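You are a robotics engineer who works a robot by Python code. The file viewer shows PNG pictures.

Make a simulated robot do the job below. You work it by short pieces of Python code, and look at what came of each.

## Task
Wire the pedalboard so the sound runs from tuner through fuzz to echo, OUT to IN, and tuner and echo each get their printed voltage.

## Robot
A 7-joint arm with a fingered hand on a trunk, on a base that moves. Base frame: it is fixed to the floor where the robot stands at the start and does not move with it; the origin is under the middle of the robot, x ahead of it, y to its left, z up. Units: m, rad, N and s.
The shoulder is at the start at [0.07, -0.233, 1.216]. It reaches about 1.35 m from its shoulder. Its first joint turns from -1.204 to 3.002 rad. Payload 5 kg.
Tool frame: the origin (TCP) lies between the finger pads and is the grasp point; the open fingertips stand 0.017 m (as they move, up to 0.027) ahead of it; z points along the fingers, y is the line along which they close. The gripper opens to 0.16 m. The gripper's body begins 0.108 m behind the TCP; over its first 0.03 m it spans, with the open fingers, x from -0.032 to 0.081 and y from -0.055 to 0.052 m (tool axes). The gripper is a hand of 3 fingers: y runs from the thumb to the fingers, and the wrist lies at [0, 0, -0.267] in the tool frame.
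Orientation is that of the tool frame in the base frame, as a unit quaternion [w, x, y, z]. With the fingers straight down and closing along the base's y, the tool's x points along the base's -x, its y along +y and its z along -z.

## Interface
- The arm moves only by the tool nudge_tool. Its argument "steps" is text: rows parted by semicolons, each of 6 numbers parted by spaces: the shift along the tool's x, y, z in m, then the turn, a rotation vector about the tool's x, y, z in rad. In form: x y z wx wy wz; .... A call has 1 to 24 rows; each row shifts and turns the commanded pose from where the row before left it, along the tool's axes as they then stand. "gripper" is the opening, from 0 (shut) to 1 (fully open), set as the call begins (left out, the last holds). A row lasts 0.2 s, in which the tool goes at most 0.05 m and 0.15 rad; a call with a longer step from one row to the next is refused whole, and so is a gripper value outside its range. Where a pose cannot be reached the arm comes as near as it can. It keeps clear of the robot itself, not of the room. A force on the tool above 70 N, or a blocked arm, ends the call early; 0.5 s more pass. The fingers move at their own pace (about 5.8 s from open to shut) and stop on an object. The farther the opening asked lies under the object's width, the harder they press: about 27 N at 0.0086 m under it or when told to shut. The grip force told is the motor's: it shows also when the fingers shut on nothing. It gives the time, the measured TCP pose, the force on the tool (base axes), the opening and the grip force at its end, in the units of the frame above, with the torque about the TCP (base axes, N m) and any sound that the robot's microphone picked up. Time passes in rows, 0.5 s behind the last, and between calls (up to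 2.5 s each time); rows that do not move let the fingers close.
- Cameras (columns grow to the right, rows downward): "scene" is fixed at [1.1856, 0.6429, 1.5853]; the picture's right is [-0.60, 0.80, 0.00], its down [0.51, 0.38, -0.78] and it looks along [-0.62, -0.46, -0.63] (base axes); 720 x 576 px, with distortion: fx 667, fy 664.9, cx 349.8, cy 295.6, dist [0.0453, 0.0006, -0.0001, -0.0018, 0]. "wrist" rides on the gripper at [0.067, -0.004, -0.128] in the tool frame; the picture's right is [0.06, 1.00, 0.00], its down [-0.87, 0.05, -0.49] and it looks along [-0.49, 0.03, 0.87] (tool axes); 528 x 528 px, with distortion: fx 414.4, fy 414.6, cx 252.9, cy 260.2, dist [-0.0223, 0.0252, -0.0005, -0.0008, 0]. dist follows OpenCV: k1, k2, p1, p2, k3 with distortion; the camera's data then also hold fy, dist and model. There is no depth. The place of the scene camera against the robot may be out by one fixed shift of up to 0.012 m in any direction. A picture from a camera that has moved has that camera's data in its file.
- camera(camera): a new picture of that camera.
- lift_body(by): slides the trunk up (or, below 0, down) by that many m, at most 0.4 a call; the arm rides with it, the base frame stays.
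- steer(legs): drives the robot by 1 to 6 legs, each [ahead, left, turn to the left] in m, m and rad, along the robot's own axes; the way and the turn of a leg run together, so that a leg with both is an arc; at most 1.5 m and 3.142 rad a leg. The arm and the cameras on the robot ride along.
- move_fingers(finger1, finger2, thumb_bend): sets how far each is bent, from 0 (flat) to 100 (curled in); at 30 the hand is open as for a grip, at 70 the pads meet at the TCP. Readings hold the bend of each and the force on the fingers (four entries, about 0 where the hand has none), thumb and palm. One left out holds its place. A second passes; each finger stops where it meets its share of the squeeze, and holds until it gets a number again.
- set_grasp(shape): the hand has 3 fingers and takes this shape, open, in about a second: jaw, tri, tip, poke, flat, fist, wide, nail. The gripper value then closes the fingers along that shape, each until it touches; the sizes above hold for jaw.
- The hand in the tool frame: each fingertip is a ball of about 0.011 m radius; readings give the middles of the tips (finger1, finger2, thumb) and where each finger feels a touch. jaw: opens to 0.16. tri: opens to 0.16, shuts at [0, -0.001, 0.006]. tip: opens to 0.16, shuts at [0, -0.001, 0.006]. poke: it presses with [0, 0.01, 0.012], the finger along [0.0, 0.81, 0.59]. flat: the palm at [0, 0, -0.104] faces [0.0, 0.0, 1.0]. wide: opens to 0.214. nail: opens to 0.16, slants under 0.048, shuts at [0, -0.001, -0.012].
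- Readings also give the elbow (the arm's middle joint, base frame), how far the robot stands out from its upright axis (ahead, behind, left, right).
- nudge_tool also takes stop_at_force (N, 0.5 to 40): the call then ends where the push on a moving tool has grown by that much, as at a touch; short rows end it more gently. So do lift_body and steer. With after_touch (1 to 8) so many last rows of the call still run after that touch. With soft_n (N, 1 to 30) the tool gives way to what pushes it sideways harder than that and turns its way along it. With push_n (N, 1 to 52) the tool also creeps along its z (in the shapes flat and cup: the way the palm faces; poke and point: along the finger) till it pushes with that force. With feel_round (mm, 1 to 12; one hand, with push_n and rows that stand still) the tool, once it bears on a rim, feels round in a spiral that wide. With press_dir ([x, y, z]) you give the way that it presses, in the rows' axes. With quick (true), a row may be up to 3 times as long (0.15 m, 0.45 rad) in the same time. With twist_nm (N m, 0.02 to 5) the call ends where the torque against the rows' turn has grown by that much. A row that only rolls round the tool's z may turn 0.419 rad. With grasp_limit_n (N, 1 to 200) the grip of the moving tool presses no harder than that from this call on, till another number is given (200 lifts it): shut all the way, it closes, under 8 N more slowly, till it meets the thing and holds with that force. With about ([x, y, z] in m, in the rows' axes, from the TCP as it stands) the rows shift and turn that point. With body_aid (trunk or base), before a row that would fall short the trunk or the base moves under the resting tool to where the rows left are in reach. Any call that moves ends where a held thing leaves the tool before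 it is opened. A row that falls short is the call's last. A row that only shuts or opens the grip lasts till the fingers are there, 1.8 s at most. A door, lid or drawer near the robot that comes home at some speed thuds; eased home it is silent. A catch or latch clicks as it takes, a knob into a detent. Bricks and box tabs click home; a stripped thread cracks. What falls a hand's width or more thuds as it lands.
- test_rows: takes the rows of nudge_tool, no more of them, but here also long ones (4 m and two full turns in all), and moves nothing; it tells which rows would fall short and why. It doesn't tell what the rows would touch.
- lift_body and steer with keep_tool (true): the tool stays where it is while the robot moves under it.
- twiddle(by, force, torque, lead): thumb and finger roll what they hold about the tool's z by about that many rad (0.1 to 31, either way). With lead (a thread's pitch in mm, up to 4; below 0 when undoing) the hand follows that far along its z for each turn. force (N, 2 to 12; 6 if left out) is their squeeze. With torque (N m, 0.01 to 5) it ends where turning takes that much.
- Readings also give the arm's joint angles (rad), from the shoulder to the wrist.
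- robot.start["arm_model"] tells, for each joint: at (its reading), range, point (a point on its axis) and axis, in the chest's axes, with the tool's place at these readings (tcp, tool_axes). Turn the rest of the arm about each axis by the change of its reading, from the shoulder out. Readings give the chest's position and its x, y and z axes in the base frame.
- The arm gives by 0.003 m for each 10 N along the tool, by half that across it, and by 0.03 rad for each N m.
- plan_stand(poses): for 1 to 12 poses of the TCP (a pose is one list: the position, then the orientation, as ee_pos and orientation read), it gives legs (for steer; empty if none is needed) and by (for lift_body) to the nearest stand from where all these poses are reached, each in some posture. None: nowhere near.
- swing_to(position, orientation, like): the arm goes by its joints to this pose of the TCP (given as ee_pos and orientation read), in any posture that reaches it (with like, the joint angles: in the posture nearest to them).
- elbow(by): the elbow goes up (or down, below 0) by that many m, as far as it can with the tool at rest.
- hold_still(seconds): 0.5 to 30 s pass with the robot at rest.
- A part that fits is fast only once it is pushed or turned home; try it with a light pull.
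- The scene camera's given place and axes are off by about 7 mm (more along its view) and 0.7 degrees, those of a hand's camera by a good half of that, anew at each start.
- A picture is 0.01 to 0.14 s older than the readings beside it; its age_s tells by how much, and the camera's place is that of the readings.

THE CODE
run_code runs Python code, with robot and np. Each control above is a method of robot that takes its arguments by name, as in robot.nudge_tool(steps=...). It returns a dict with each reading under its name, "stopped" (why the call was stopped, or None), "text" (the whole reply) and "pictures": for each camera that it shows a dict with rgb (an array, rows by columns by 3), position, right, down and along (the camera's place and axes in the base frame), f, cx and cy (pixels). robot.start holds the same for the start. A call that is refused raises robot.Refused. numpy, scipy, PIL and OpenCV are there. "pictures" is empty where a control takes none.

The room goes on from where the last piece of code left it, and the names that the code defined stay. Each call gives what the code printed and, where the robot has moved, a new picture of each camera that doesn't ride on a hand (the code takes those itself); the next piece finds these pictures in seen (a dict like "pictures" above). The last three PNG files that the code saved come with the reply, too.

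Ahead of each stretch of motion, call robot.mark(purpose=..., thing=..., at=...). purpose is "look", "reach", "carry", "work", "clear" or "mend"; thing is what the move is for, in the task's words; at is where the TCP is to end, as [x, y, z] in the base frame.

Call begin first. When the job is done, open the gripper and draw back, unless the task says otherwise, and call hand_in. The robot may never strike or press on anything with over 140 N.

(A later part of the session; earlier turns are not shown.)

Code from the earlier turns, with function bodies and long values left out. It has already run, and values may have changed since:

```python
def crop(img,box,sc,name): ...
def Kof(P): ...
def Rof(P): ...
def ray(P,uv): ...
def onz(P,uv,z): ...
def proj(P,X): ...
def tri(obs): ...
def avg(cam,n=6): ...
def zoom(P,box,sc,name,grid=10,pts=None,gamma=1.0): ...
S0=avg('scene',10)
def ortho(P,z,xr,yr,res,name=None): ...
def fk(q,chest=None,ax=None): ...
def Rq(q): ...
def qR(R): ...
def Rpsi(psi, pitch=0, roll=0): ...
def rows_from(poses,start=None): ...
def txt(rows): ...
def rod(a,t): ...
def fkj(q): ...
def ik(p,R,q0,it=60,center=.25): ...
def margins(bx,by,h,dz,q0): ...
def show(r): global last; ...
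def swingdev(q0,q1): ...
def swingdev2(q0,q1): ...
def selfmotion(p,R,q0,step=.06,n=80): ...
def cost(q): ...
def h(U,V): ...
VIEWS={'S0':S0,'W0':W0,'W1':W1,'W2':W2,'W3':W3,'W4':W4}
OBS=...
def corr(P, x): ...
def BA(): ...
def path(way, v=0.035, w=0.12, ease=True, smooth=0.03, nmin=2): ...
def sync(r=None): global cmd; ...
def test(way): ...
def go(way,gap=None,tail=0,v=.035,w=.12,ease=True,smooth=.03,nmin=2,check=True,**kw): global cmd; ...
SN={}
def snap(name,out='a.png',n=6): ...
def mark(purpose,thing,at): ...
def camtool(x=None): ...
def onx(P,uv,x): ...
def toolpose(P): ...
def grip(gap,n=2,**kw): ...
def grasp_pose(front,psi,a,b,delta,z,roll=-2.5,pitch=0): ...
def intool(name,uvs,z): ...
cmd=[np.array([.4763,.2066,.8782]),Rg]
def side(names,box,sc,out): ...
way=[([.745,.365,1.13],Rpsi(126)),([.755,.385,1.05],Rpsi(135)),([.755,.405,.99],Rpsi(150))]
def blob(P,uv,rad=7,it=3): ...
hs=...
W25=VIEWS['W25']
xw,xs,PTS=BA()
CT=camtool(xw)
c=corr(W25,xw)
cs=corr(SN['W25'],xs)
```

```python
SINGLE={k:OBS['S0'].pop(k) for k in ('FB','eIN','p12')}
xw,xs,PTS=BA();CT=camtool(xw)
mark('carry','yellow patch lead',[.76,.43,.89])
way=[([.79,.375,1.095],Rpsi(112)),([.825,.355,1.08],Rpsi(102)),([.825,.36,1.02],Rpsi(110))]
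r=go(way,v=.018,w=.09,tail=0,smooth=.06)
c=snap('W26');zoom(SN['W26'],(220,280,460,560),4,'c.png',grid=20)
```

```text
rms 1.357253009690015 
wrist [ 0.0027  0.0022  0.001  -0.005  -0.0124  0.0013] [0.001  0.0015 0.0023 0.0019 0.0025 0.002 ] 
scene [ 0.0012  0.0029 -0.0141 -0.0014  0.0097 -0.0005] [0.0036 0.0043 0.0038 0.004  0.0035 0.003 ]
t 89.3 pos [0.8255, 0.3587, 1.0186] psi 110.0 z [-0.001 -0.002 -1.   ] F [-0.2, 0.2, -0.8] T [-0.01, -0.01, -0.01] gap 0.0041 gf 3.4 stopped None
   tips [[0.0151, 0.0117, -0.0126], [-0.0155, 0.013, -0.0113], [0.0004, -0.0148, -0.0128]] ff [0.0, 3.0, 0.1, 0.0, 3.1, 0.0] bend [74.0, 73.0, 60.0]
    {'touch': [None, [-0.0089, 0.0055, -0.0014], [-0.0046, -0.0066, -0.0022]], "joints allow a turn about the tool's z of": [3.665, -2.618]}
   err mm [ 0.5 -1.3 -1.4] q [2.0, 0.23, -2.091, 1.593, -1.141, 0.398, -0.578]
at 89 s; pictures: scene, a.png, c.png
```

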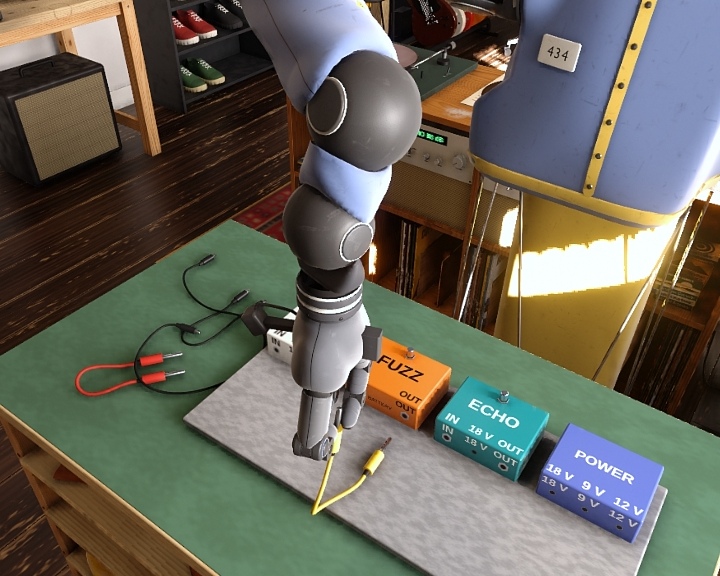

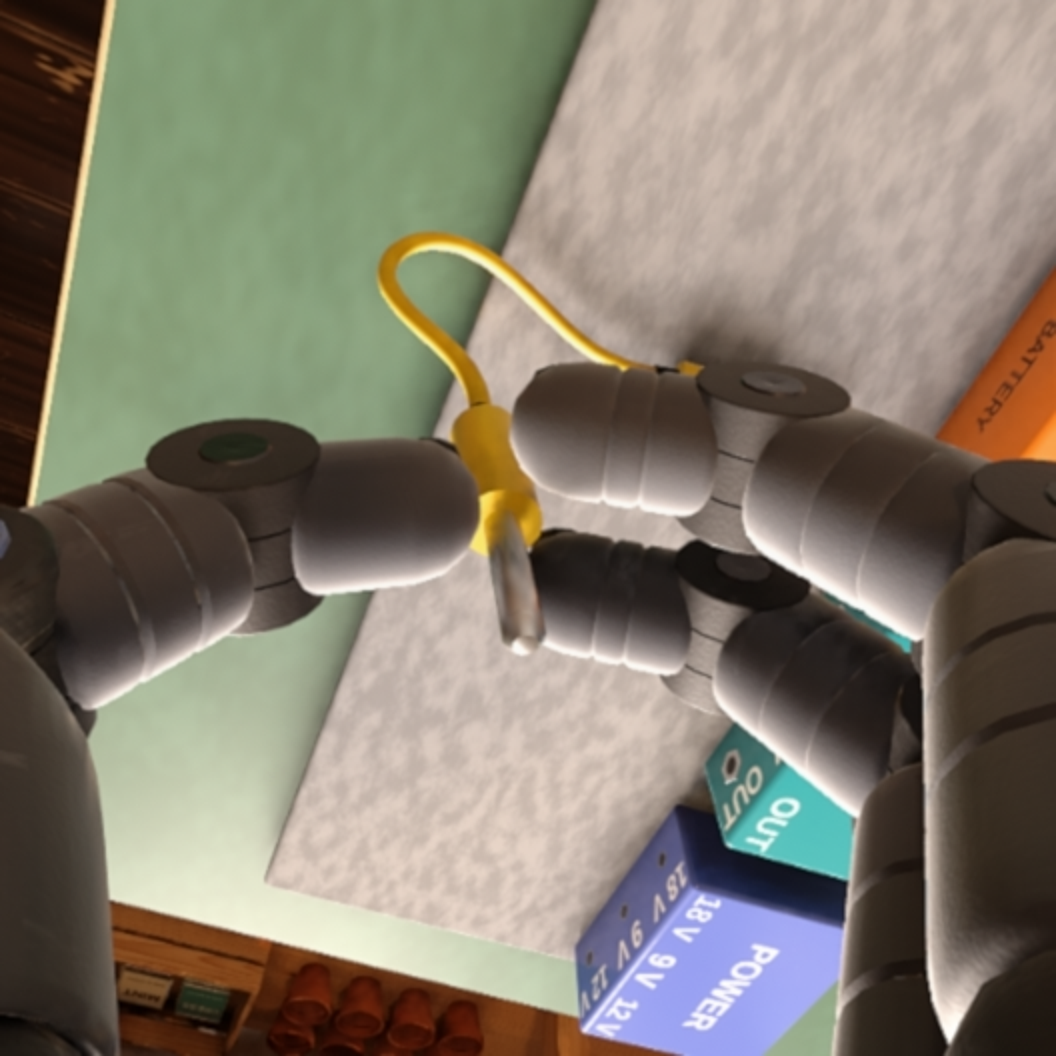

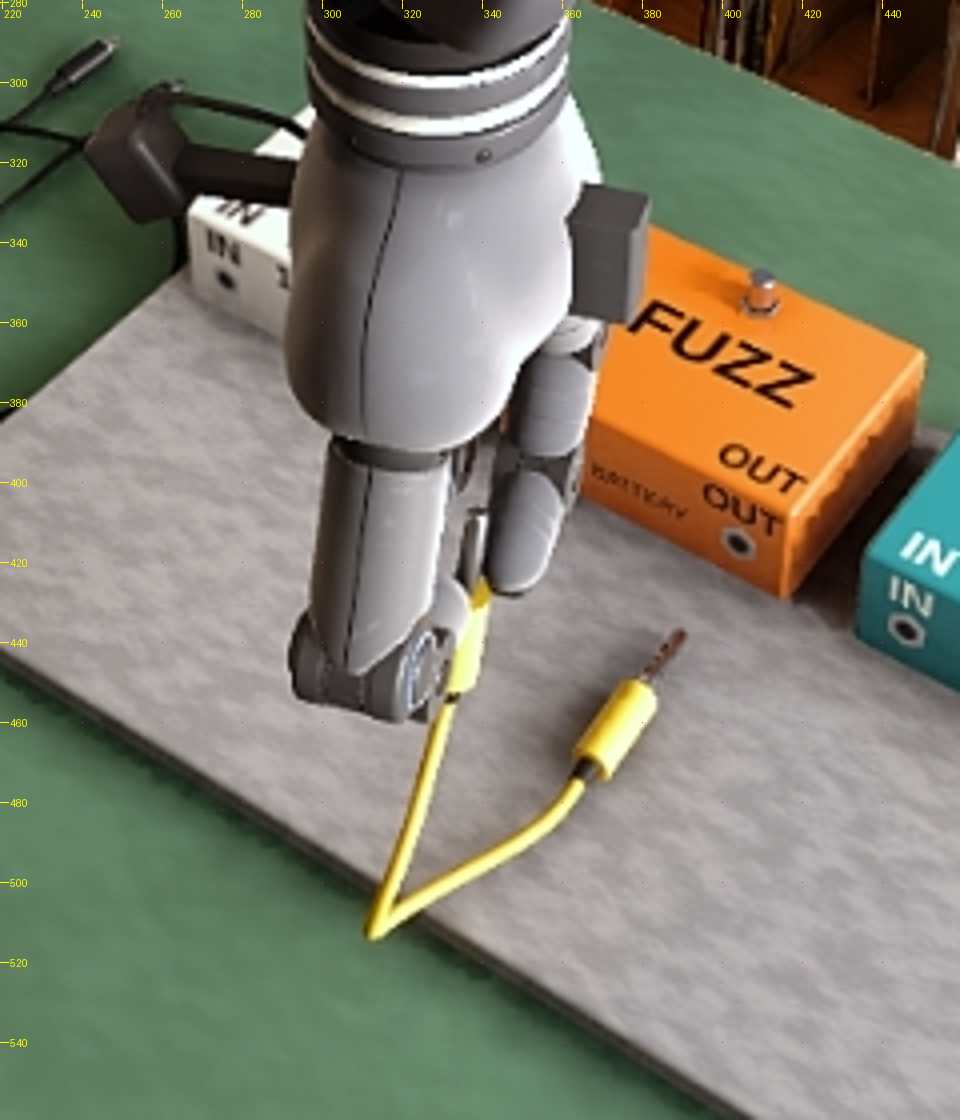

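```python
way=[([.812,.40,.965],Rpsi(140,-12)),([.79,.435,.918],Rpsi(170,-22))]
r=go(way,v=.016,w=.09,tail=0,smooth=.06)
c=snap('W27');zoom(SN['W27'],(260,300,500,576),4,'c.png',grid=20)
```

```text
t 92.5 pos [0.79, 0.4332, 0.9172] psi 170.0 z [ 0.365 -0.068 -0.929] F [-0.4, -0.1, 0.3] T [-0.01, 0.01, 0.02] gap 0.0005 gf 4.3 stopped None
   tips [[0.0146, 0.0098, -0.0127], [-0.0142, 0.0101, -0.0126], [0.0006, -0.0121, -0.0142]] ff [0.0, 1.4, 0.0, 0.0, 1.3, 0.0] bend [75.0, 75.0, 85.0]
    {'touch': [None, [-0.0089, 0.0026, -0.0122], [-0.0055, -0.0031, -0.0141]], "joints allow a turn about the tool's z of": [4.363, -1.92]}
   err mm [ 0.  -1.8 -0.8] q [1.951, 0.059, -2.183, 1.803, -1.031, -0.133, -1.269]
at 93 s; pictures: scene, a.png, c.png
```

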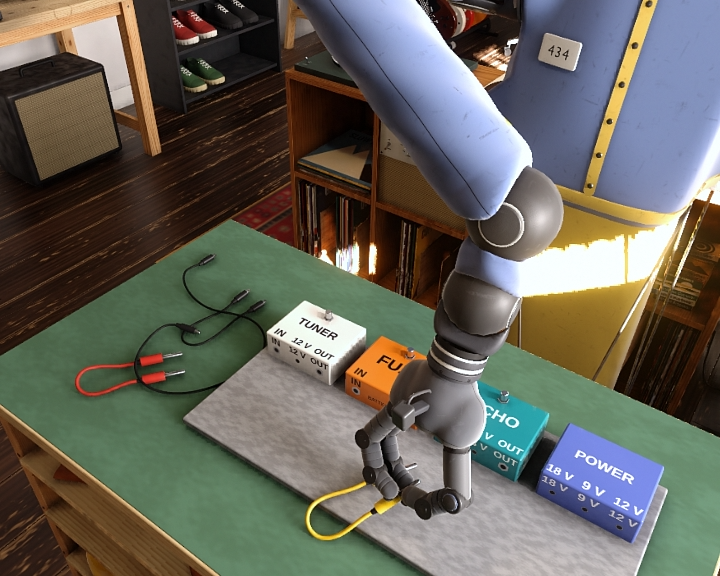

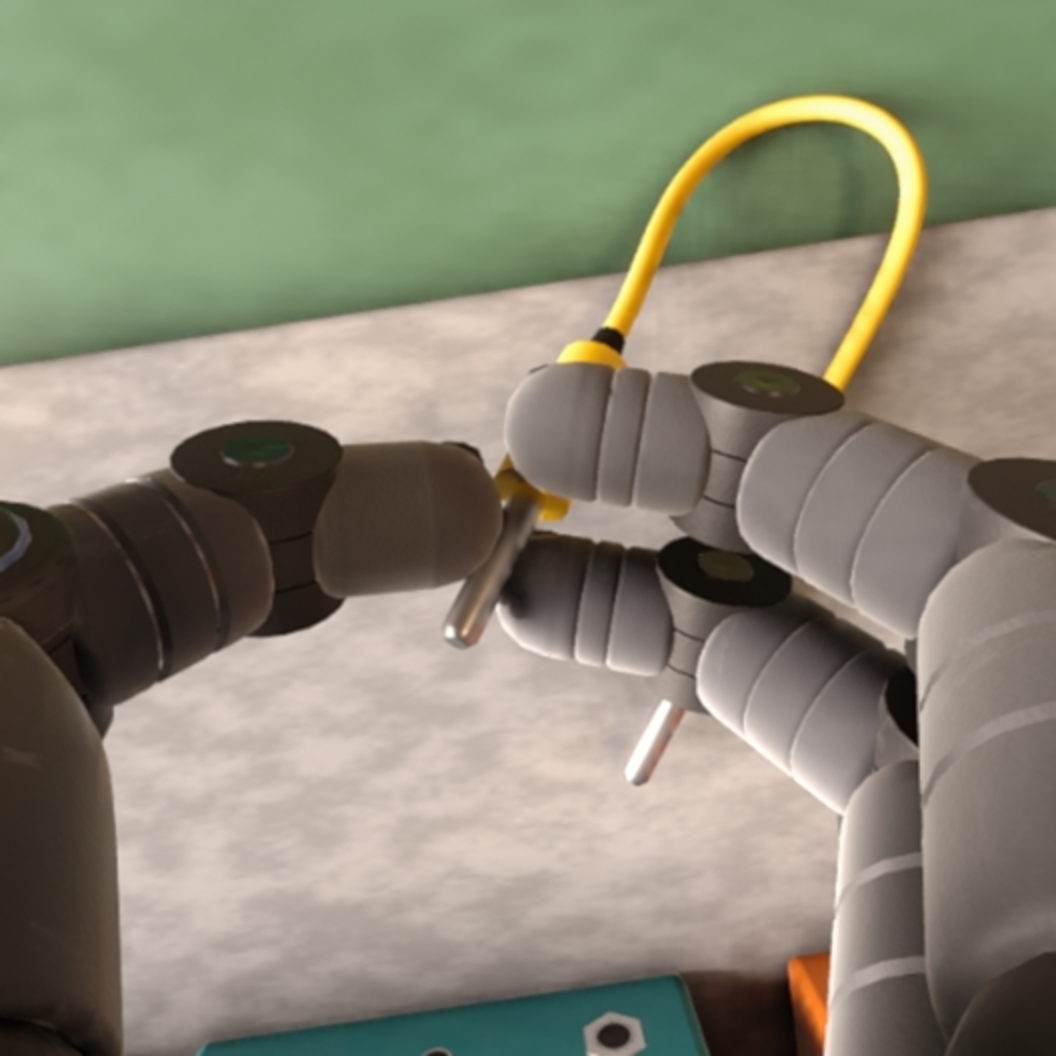

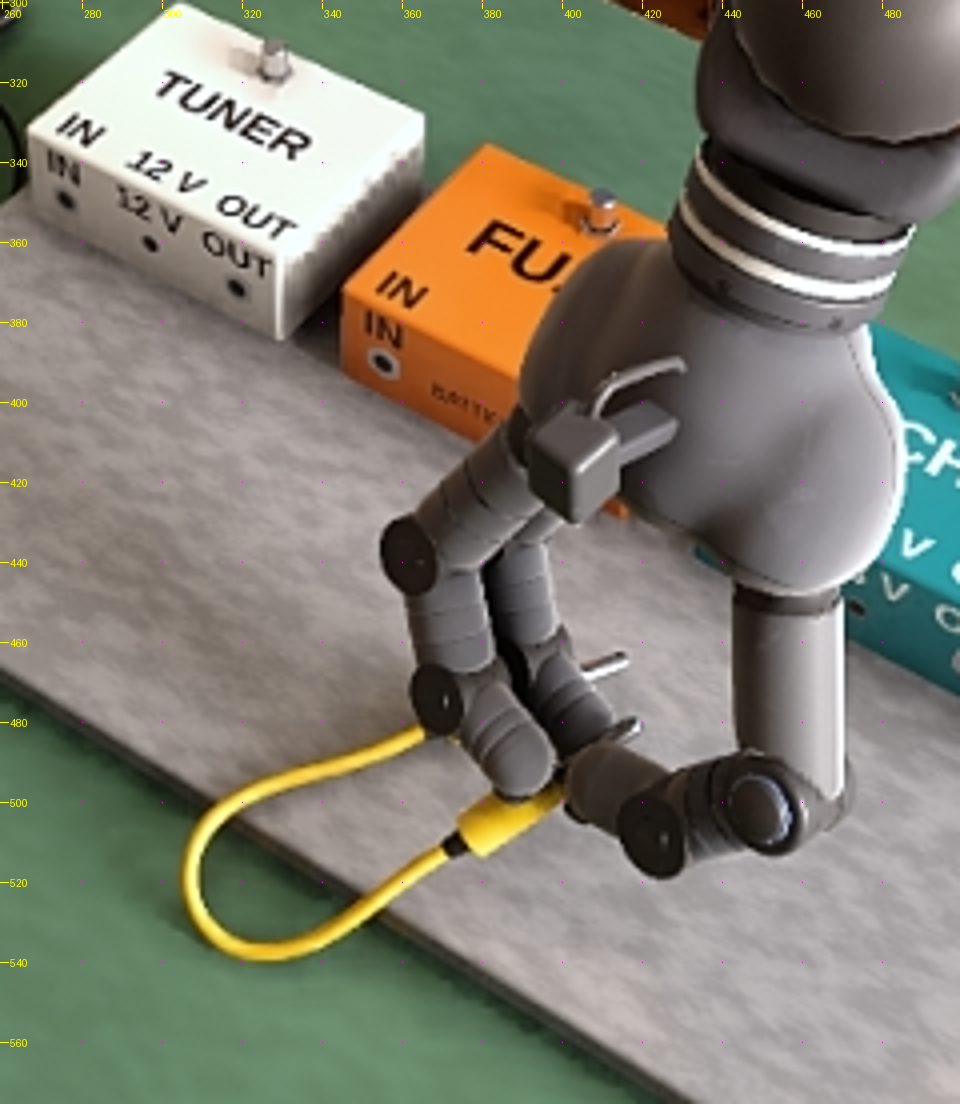

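```python
cs=corr(SN['W27'],xs)
print('held tip',tri([(c,h(458,638)),(cs,(418.5,481))]),'held relief end',tri([(c,h(612,333)),(cs,(371,512))]))
print('free tip',tri([(c,h(636,778)),(cs,(415.5,464))]),onz(c,h(636,778),.881),onz(c,h(672,708),.881),onz(c,h(838,380),.879))
print('eIN',tri([(c,h(613,1035)),(corr(S0,xs),SINGLE['eIN'])]),onx(c,h(613,1035),.6627))
print('edge',onz(c,h(0,367),.874),onz(c,h(1055,207),.874))
```

```text
held tip (array([0.7661, 0.4417, 0.9302]), [0.0004, 0.0004]) held relief end (array([0.8132, 0.4075, 0.8949]), [0.0008, 0.0008])
free tip (array([0.7148, 0.4096, 0.8815]), [0.0003, 0.0003]) [0.7148 0.4094 0.881 ] [0.7304 0.3997 0.881 ] [0.7988 0.3567 0.879 ]
eIN (array([0.6583, 0.4218, 0.889 ]), [0.0009, 0.0009]) [0.6627 0.4219 0.8954]
edge [0.8236 0.5378 0.874 ] [0.83   0.3051 0.874 ]
at 93 s; pictures: none, as the robot has not moved
```

```python
r=go([([.779,.451,.888],Rpsi(180,-22))],v=.01,w=.06)
mark('reach','yellow patch lead',[.795,.44,.875])
r=grip(.018,n=1)
r=go([([.787,.447,.897],Rpsi(170,-12)),([.793,.442,.897],Rpsi(160,0))],v=.01,w=.1)
c=snap('W28');zoom(SN['W28'],(260,300,500,576),4,'c.png',grid=20)
```

```text
t 94.3 pos [0.7792, 0.4485, 0.8868] psi 179.7 z [ 0.373  0.001 -0.928] F [0.7, -0.3, -0.1] T [0.01, 0.01, 0.05] gap 0.0002 gf 5.6 stopped None
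   tips [[0.0149, 0.0064, -0.0129], [-0.0155, 0.0081, -0.0119], [0.0001, -0.0103, -0.0137]] ff [0.0, 2.9, 0.0, 0.1, 3.0, 0.1] bend [76.0, 75.0, 84.0]
    {'touch': [None, [-0.0097, 0.0015, -0.0073], [-0.0081, -0.0034, -0.0072]], "joints allow a turn about the tool's z of": [4.538, -1.745]}
   err mm [ 0.2 -2.5 -1.2] q [1.92, 0.061, -2.208, 1.824, -0.946, -0.197, -1.424]
t 95.7 pos [0.779, 0.4488, 0.8869] psi 179.8 z [ 0.375 -0.001 -0.927] F [0.0, -0.7, 0.0] T [-0.01, 0.02, 0.04] gap 0.017 gf 0.1 stopped None
   tips [[0.0147, 0.0193, -0.0116], [-0.0153, 0.0185, -0.012], [-0.0002, -0.0212, -0.0129]] ff [0.0, 0.0, 0.1, 0.0, 0.0, 0.0] bend [71.0, 71.0, 56.0]
    {'mean force': [0.14, 0.02, 0.11], "joints allow a turn about the tool's z of": [4.538, -1.745]}
t 97.8 pos [0.7914, 0.441, 0.8969] psi 160.1 z [-0.    -0.002 -1.   ] F [1.1, -0.2, 0.4] T [0.01, 0.03, 0.02] gap 0.0174 gf 0.1 stopped None
   tips [[0.0147, 0.0193, -0.0116], [-0.0153, 0.0185, -0.012], [-0.0002, -0.0212, -0.0129]] ff [0.0, 0.1, 0.1, 0.0, 0.0, 0.0] bend [71.0, 71.0, 56.0]
    {"joints allow a turn about the tool's z of": [4.538, -1.92]}
   err mm [-1.6 -1.  -0.1] q [1.848, 0.105, -2.112, 1.566, -1.056, 0.267, -1.339]
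at 98 s; pictures: scene, a.png, c.png
```

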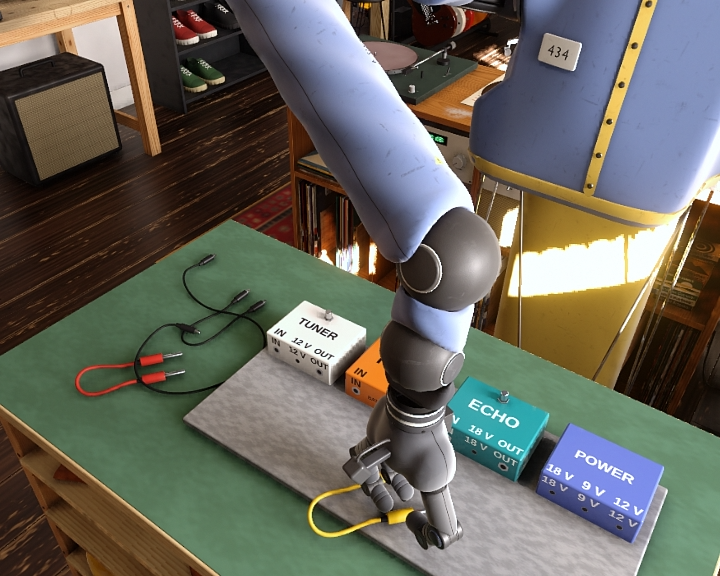

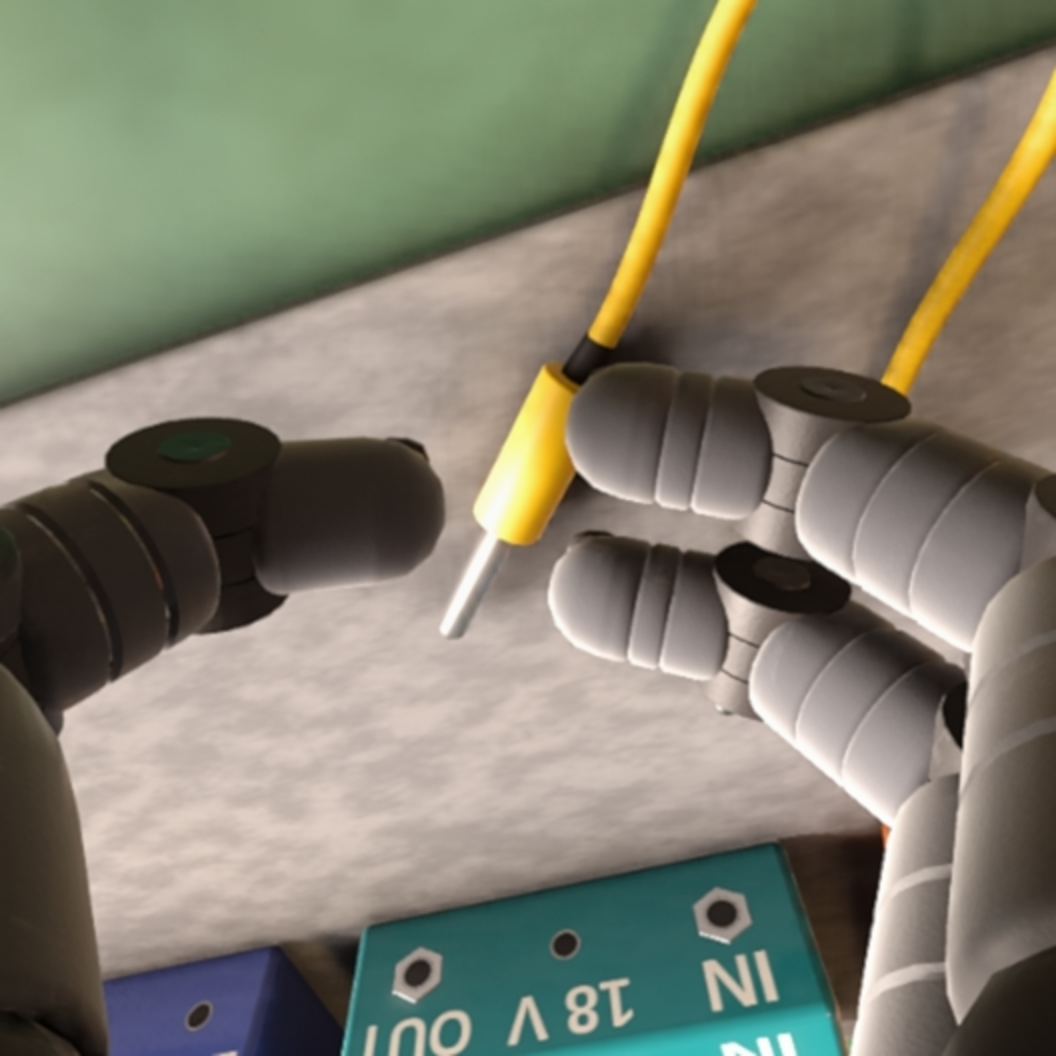

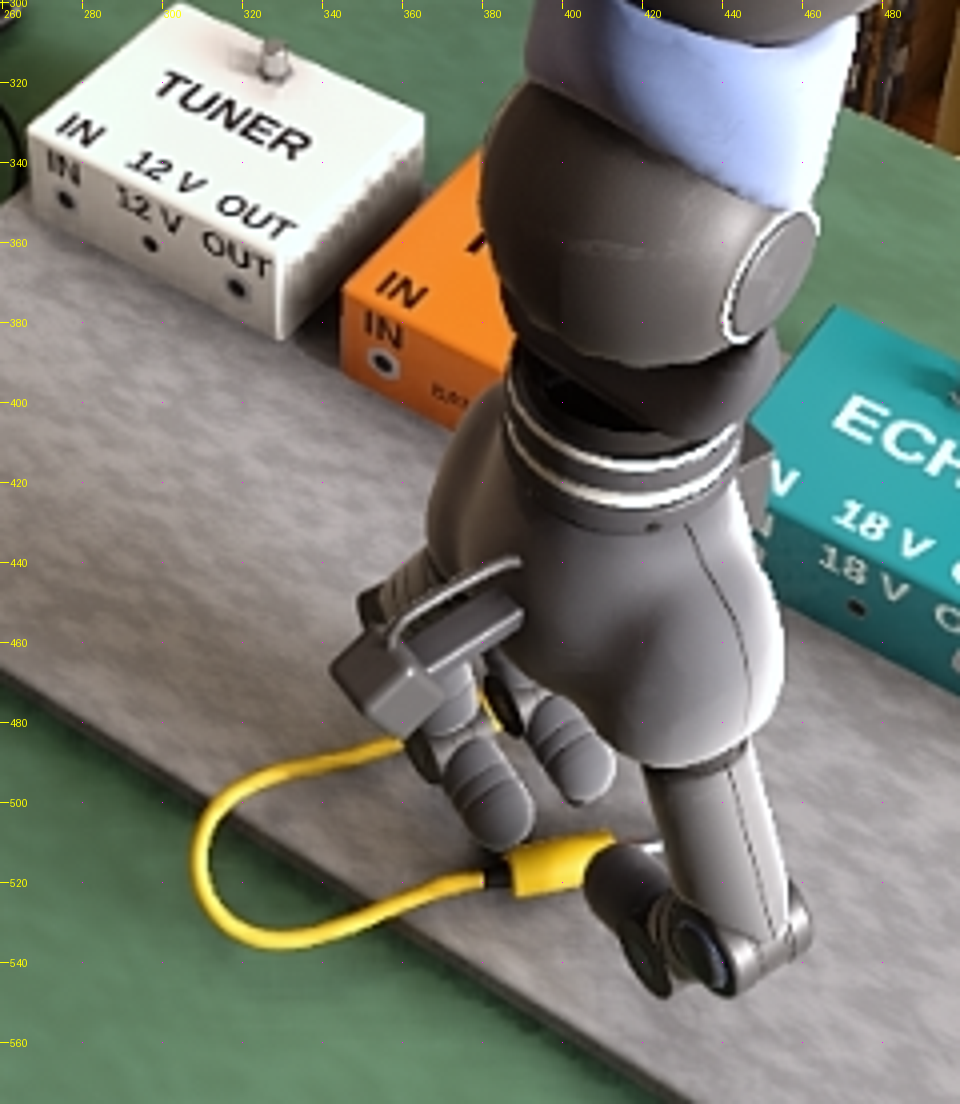

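```python
W28=VIEWS['W28'];W27=VIEWS['W27'];W26=VIEWS['W26']
OBS['S0']['eIN']=SINGLE['eIN'];OBS['S0']['p12']=SINGLE['p12']
OBS['W28']=dict(eIN=blob(W28,h(722,913),10),eP=blob(W28,h(565,943),9),eOUT=blob(W28,h(417,973),10),p18=blob(W28,h(199,1015),10))
OBS['W27']=dict(eIN=h(613,1035))
OBS['W26']=dict(eOUT=h(731,767),p18=h(662,860),p9=h(625,911),p12=h(589,958))
xw,xs,PTS=BA();CT=camtool(xw);print(CT['position'])
for k in hs: print(k,PTS[k])
o=intool('W28',[h(451,632),h(507,527),h(577,379)],.8815)
intool('W28',[h(722,708),h(897,385)],.881);
```

```text
rms 1.3024904851592676 
wrist [ 0.0024  0.0021  0.0015 -0.005  -0.0113  0.0014] [0.001  0.0013 0.0019 0.0018 0.0025 0.0018] 
scene [ 0.0016  0.0022 -0.0113 -0.0021  0.0092 -0.0003] [0.0036 0.0041 0.003  0.0039 0.0034 0.0029]
[ 0.0642 -0.0013 -0.1267]
tIN [0.6705 0.1356 0.8951]
tP [0.6696 0.1756 0.8948]
tOUT [0.6687 0.2145 0.897 ]
fIN [0.6664 0.2787 0.8937]
fOUT [0.6633 0.3583 0.8928]
eIN [0.663  0.4231 0.8948]
eP [0.6619 0.4631 0.8948]
eOUT [0.6608 0.5031 0.8948]
p18 [0.6589 0.567  0.8948]
p9 [0.6577 0.607  0.8947]
p12 [0.6568 0.6473 0.8944]
[0.7537 0.464  0.8815] [-44.4  -8.3  14.5]
[0.7751 0.4451 0.8815] [-17.9   2.1  14.6]
[0.8009 0.4243 0.8815] [13.4 12.9 14.6]
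heading 139.9 len [28.5 33.1]
[0.7156 0.4121 0.881 ] [-62.6  53.5  15.2]
[0.7832 0.3692 0.881 ] [15.6 70.7 15.2]
heading 147.6 len [80.1]
at 98 s; pictures: none, as the robot has not moved
```

```python
pg,Rg=grasp_pose([.7755,.4449],140.5,.0165,-.002,0,.872,roll=-.7)
mark('reach','yellow patch lead',pg)
r=go([(pg+[0,0,.014],Rg),(pg+[0,0,.006],Rg)],v=.008,w=.1)
c=snap('W29','b.png');print(toolpose(VIEWS['W29'])[0])
r=go([(pg+[0,0,-.002],Rg)],v=.002,stop_at_force=3,ease=False)
c=snap('W30');print(toolpose(VIEWS['W30'])[0])
```

```text
t 99.4 pos [0.789, 0.4361, 0.8774] psi 140.4 z [-0.01  -0.009 -1.   ] F [1.0, 0.4, 0.1] T [0.0, -0.02, -0.01] gap 0.0174 gf 0.1 stopped None
   tips [[0.0147, 0.0193, -0.0116], [-0.0153, 0.0185, -0.012], [-0.0002, -0.0212, -0.0129]] ff [0.4, 0.1, 0.0, 0.0, 0.0, 0.1] bend [71.0, 71.0, 56.0]
    {'touch': [[0.0157, 0.0517, -0.0104], None, None], "joints allow a turn about the tool's z of": [4.189, -2.269]}
   err mm [-0.5  0.2 -0.6] q [1.792, 0.122, -2.066, 1.552, -1.11, 0.225, -1.026]
[0.7894 0.4338 0.8757]
t 100.8 pos [0.7876, 0.4337, 0.8741] psi 140.4 z [-0.01  -0.009 -1.   ] F [-0.7, -0.6, 1.2] T [-0.01, -0.01, -0.03] gap 0.0176 gf 0.0 stopped stopped in row 4: the force on the tool changed by as much as was asked; the commanded pose now lies on the row's line, as far along as the tool got
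   tips [[0.0147, 0.0193, -0.0116], [-0.0153, 0.0185, -0.012], [0.0002, -0.0215, -0.0139]] ff [0.6, 0.0, 0.0, 0.0, 0.7, 0.0] bend [71.0, 71.0, 56.0]
    {'touch': [[0.0165, 0.0154, -0.0005], None, [-0.0004, -0.0211, -0.0027]], "joints allow a turn about the tool's z of": [4.189, -2.269], 'stopped in row 4': "the force on the tool changed by as much as was asked; the commanded pose now lies on the row's line, as far along as the tool got"}
[0.7894 0.4342 0.8742]
at 101 s; pictures: scene, b.png, a.png
```

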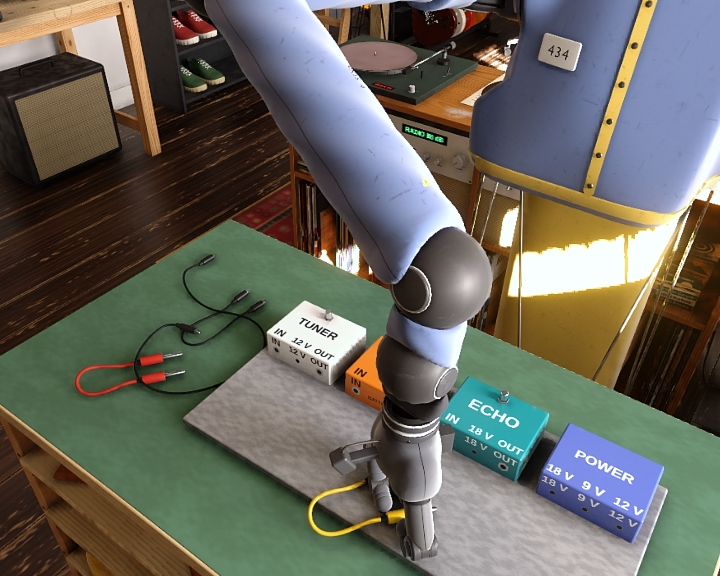

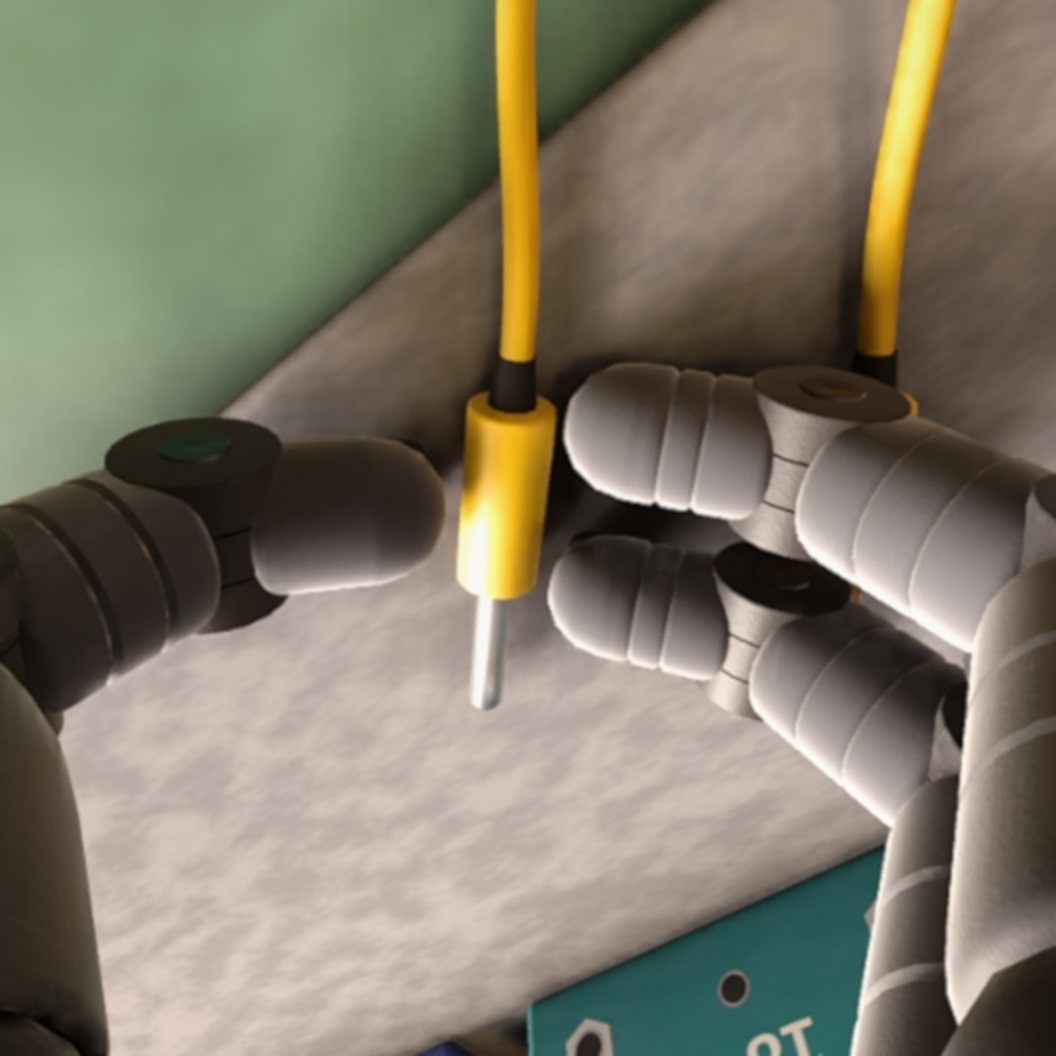

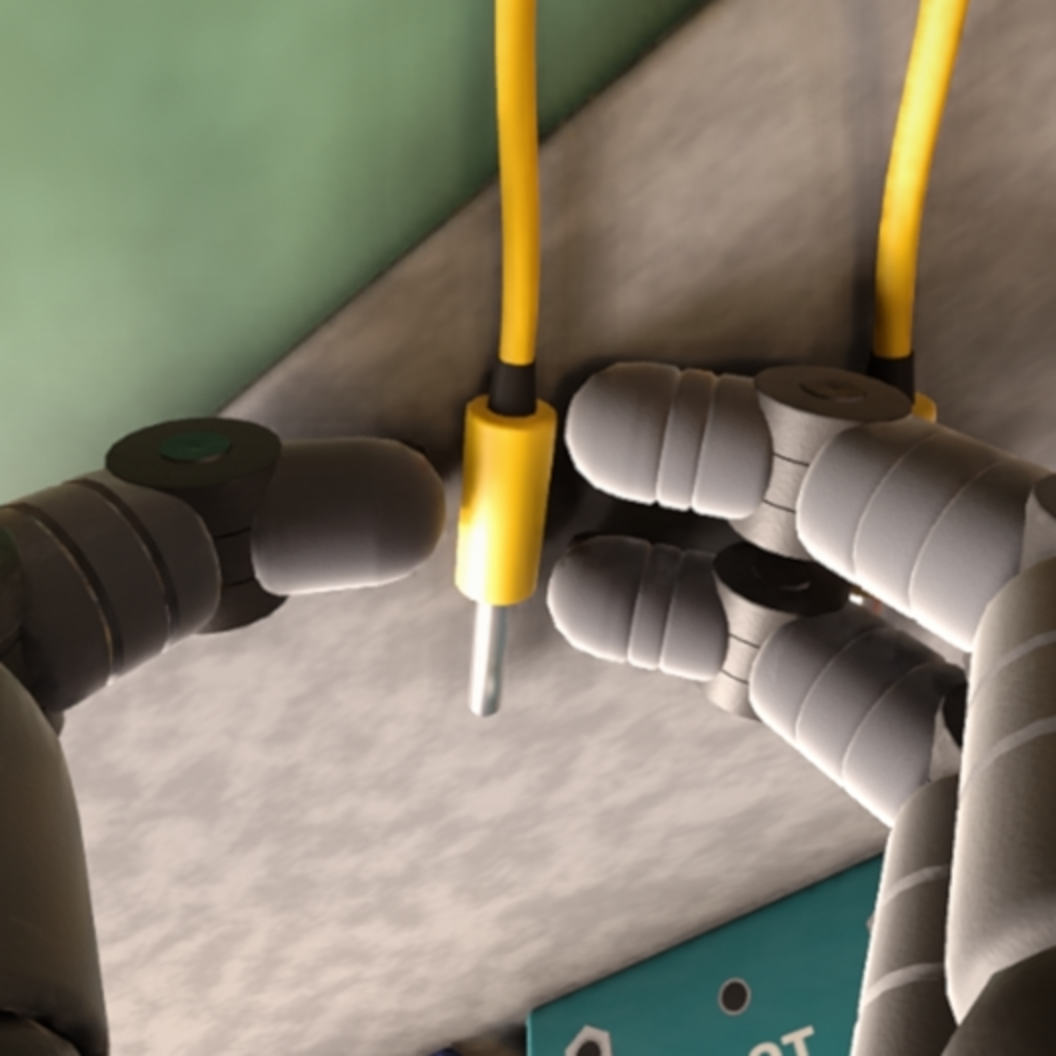

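```python
r=grip(0,n=5,push_n=4,grasp_limit_n=14);sync(r)
c=snap('W31');print(toolpose(VIEWS['W31']));zoom(VIEWS['W31'],(200,160,300,370),5.5,'b.png')
```

```text
t 103.3 pos [0.7879, 0.4346, 0.8734] psi 140.4 z [-0.01  -0.009 -1.   ] F [0.9, -0.3, 3.3] T [0.01, 0.04, 0.0] gap 0.0098 gf 13.4 stopped None
   tips [[0.0146, 0.0144, -0.0121], [-0.015, 0.0144, -0.0126], [0.0011, -0.016, -0.0131]] ff [5.5, 5.0, 0.0, 0.0, 11.7, 0.0] bend [73.0, 73.0, 59.0]
    {'mean force': [0.83, -0.09, 4.11], 'touch': [[0.0153, 0.0077, -0.0102], [-0.0141, 0.0058, -0.0105], [-0.0001, -0.0075, -0.011]], "joints allow a turn about the tool's z of": [4.189, -2.269]}
(array([0.79  , 0.4338, 0.8733]), array([[ 0.771 , -0.6368, -0.0092],
       [-0.6368, -0.7709, -0.0101],
       [-0.0007,  0.0136, -0.9999]]))
at 103 s; pictures: scene, a.png, b.png
```

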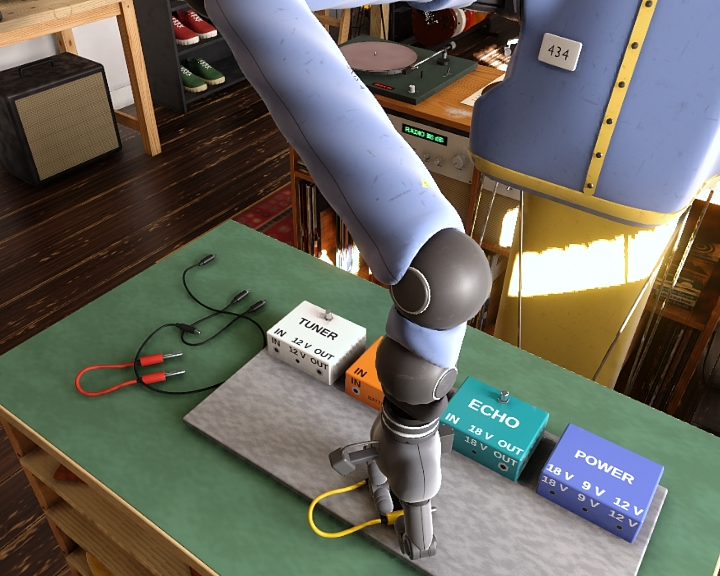

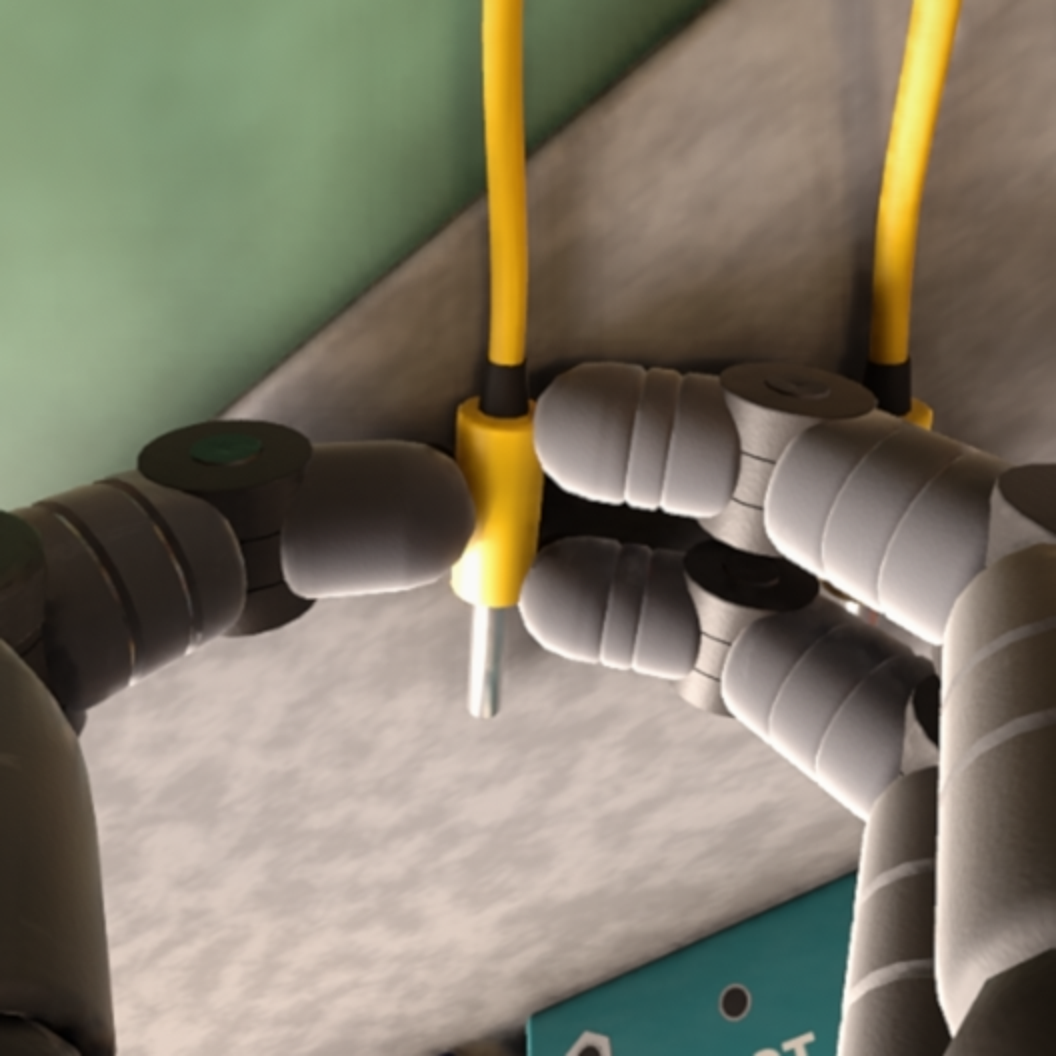

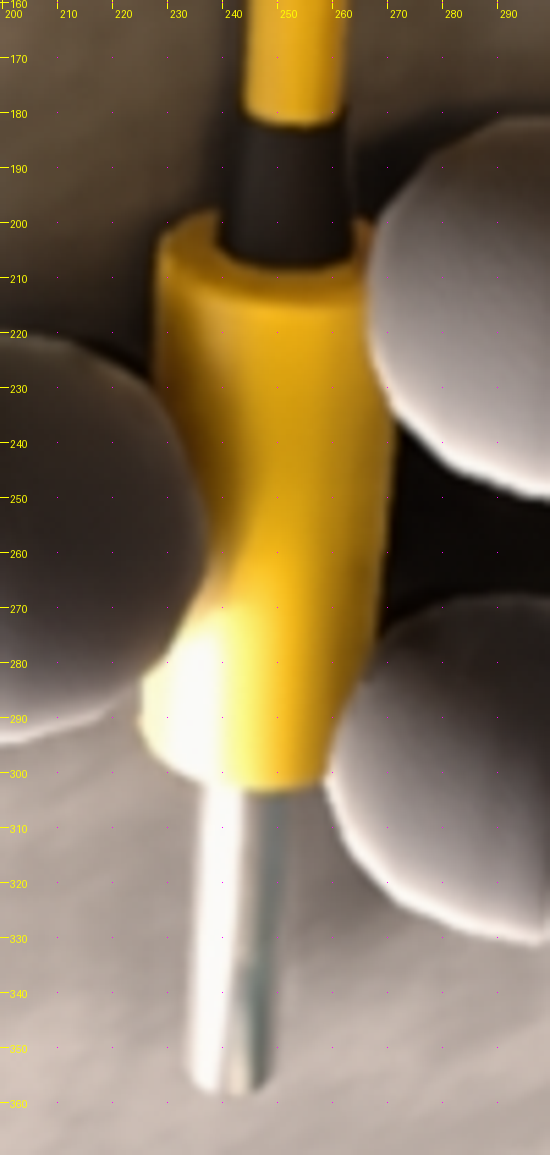

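```python
PSI=181.56
def line_hole(y): return np.array([0.663-0.0275*(y-0.4231),y,0.8948])
HOLE={k:line_hole(y) for k,y in dict(tP=.1753,tOUT=.2152,fIN=.2791,fOUT=.3591,eIN=.4231,eP=.4631,p18=.567,p12=.647).items()}
def csync():
    global cmd
    P=robot.camera(camera='wrist')['pictures']['wrist'];p,R=toolpose(P);cmd=[p,R]
def pre(hole,tip,d,R): return hole+Rpsi(PSI)[:,0]*d-R@np.array(tip)
for uv in [(241.3,355.5),(246,293),(250.8,205.5)]: print(onz(CT,uv,-.0092))
csync()
tip=onz(CT,(241.3,355.5),-.0092);Ri=Rpsi(PSI)
p=pre(HOLE['eIN'],tip,.006,Ri);print(p)
mark('carry','yellow patch lead',pre(HOLE['eIN'],tip,-.02,Ri))
r=go([(cmd[0]+[-.003,0,.012],Rpsi(144)),([.755,.430,p[2]+.001],Rpsi(172)),(p,Ri)],v=.009,w=.08,tail=1,smooth=.05)
c=snap('W32');side(['W31','W32'],(200,180,300,410),4.5,'b.png')
```

```text
[-0.0445 -0.0007 -0.0092]
[-0.016  -0.0002 -0.0092]
[ 0.0161 -0.0003 -0.0092]
[0.7135 0.4238 0.8856]
t 106.8 pos [0.7122, 0.4242, 0.884] psi -178.4 z [ 0.002  0.002 -1.   ] F [-0.2, 0.0, -1.2] T [0.02, 0.0, -0.01] gap 0.0093 gf 14.4 stopped None
   tips [[0.0146, 0.0144, -0.0121], [-0.0151, 0.0137, -0.0122], [0.0011, -0.016, -0.0131]] ff [4.7, 4.7, 0.1, 0.0, 10.0, 0.0] bend [73.0, 73.0, 59.0]
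    {'touch': [[0.0147, 0.0052, -0.0101], [-0.0148, 0.0061, -0.0099], [0.0002, -0.0075, -0.0104]], "joints allow a turn about the tool's z of": [4.712, -1.571]}
   err mm [-1.3  0.4 -1.6] q [1.88, 0.147, -2.135, 1.785, -1.0, 0.182, -1.564]
at 107 s; pictures: scene, a.png, b.png
```

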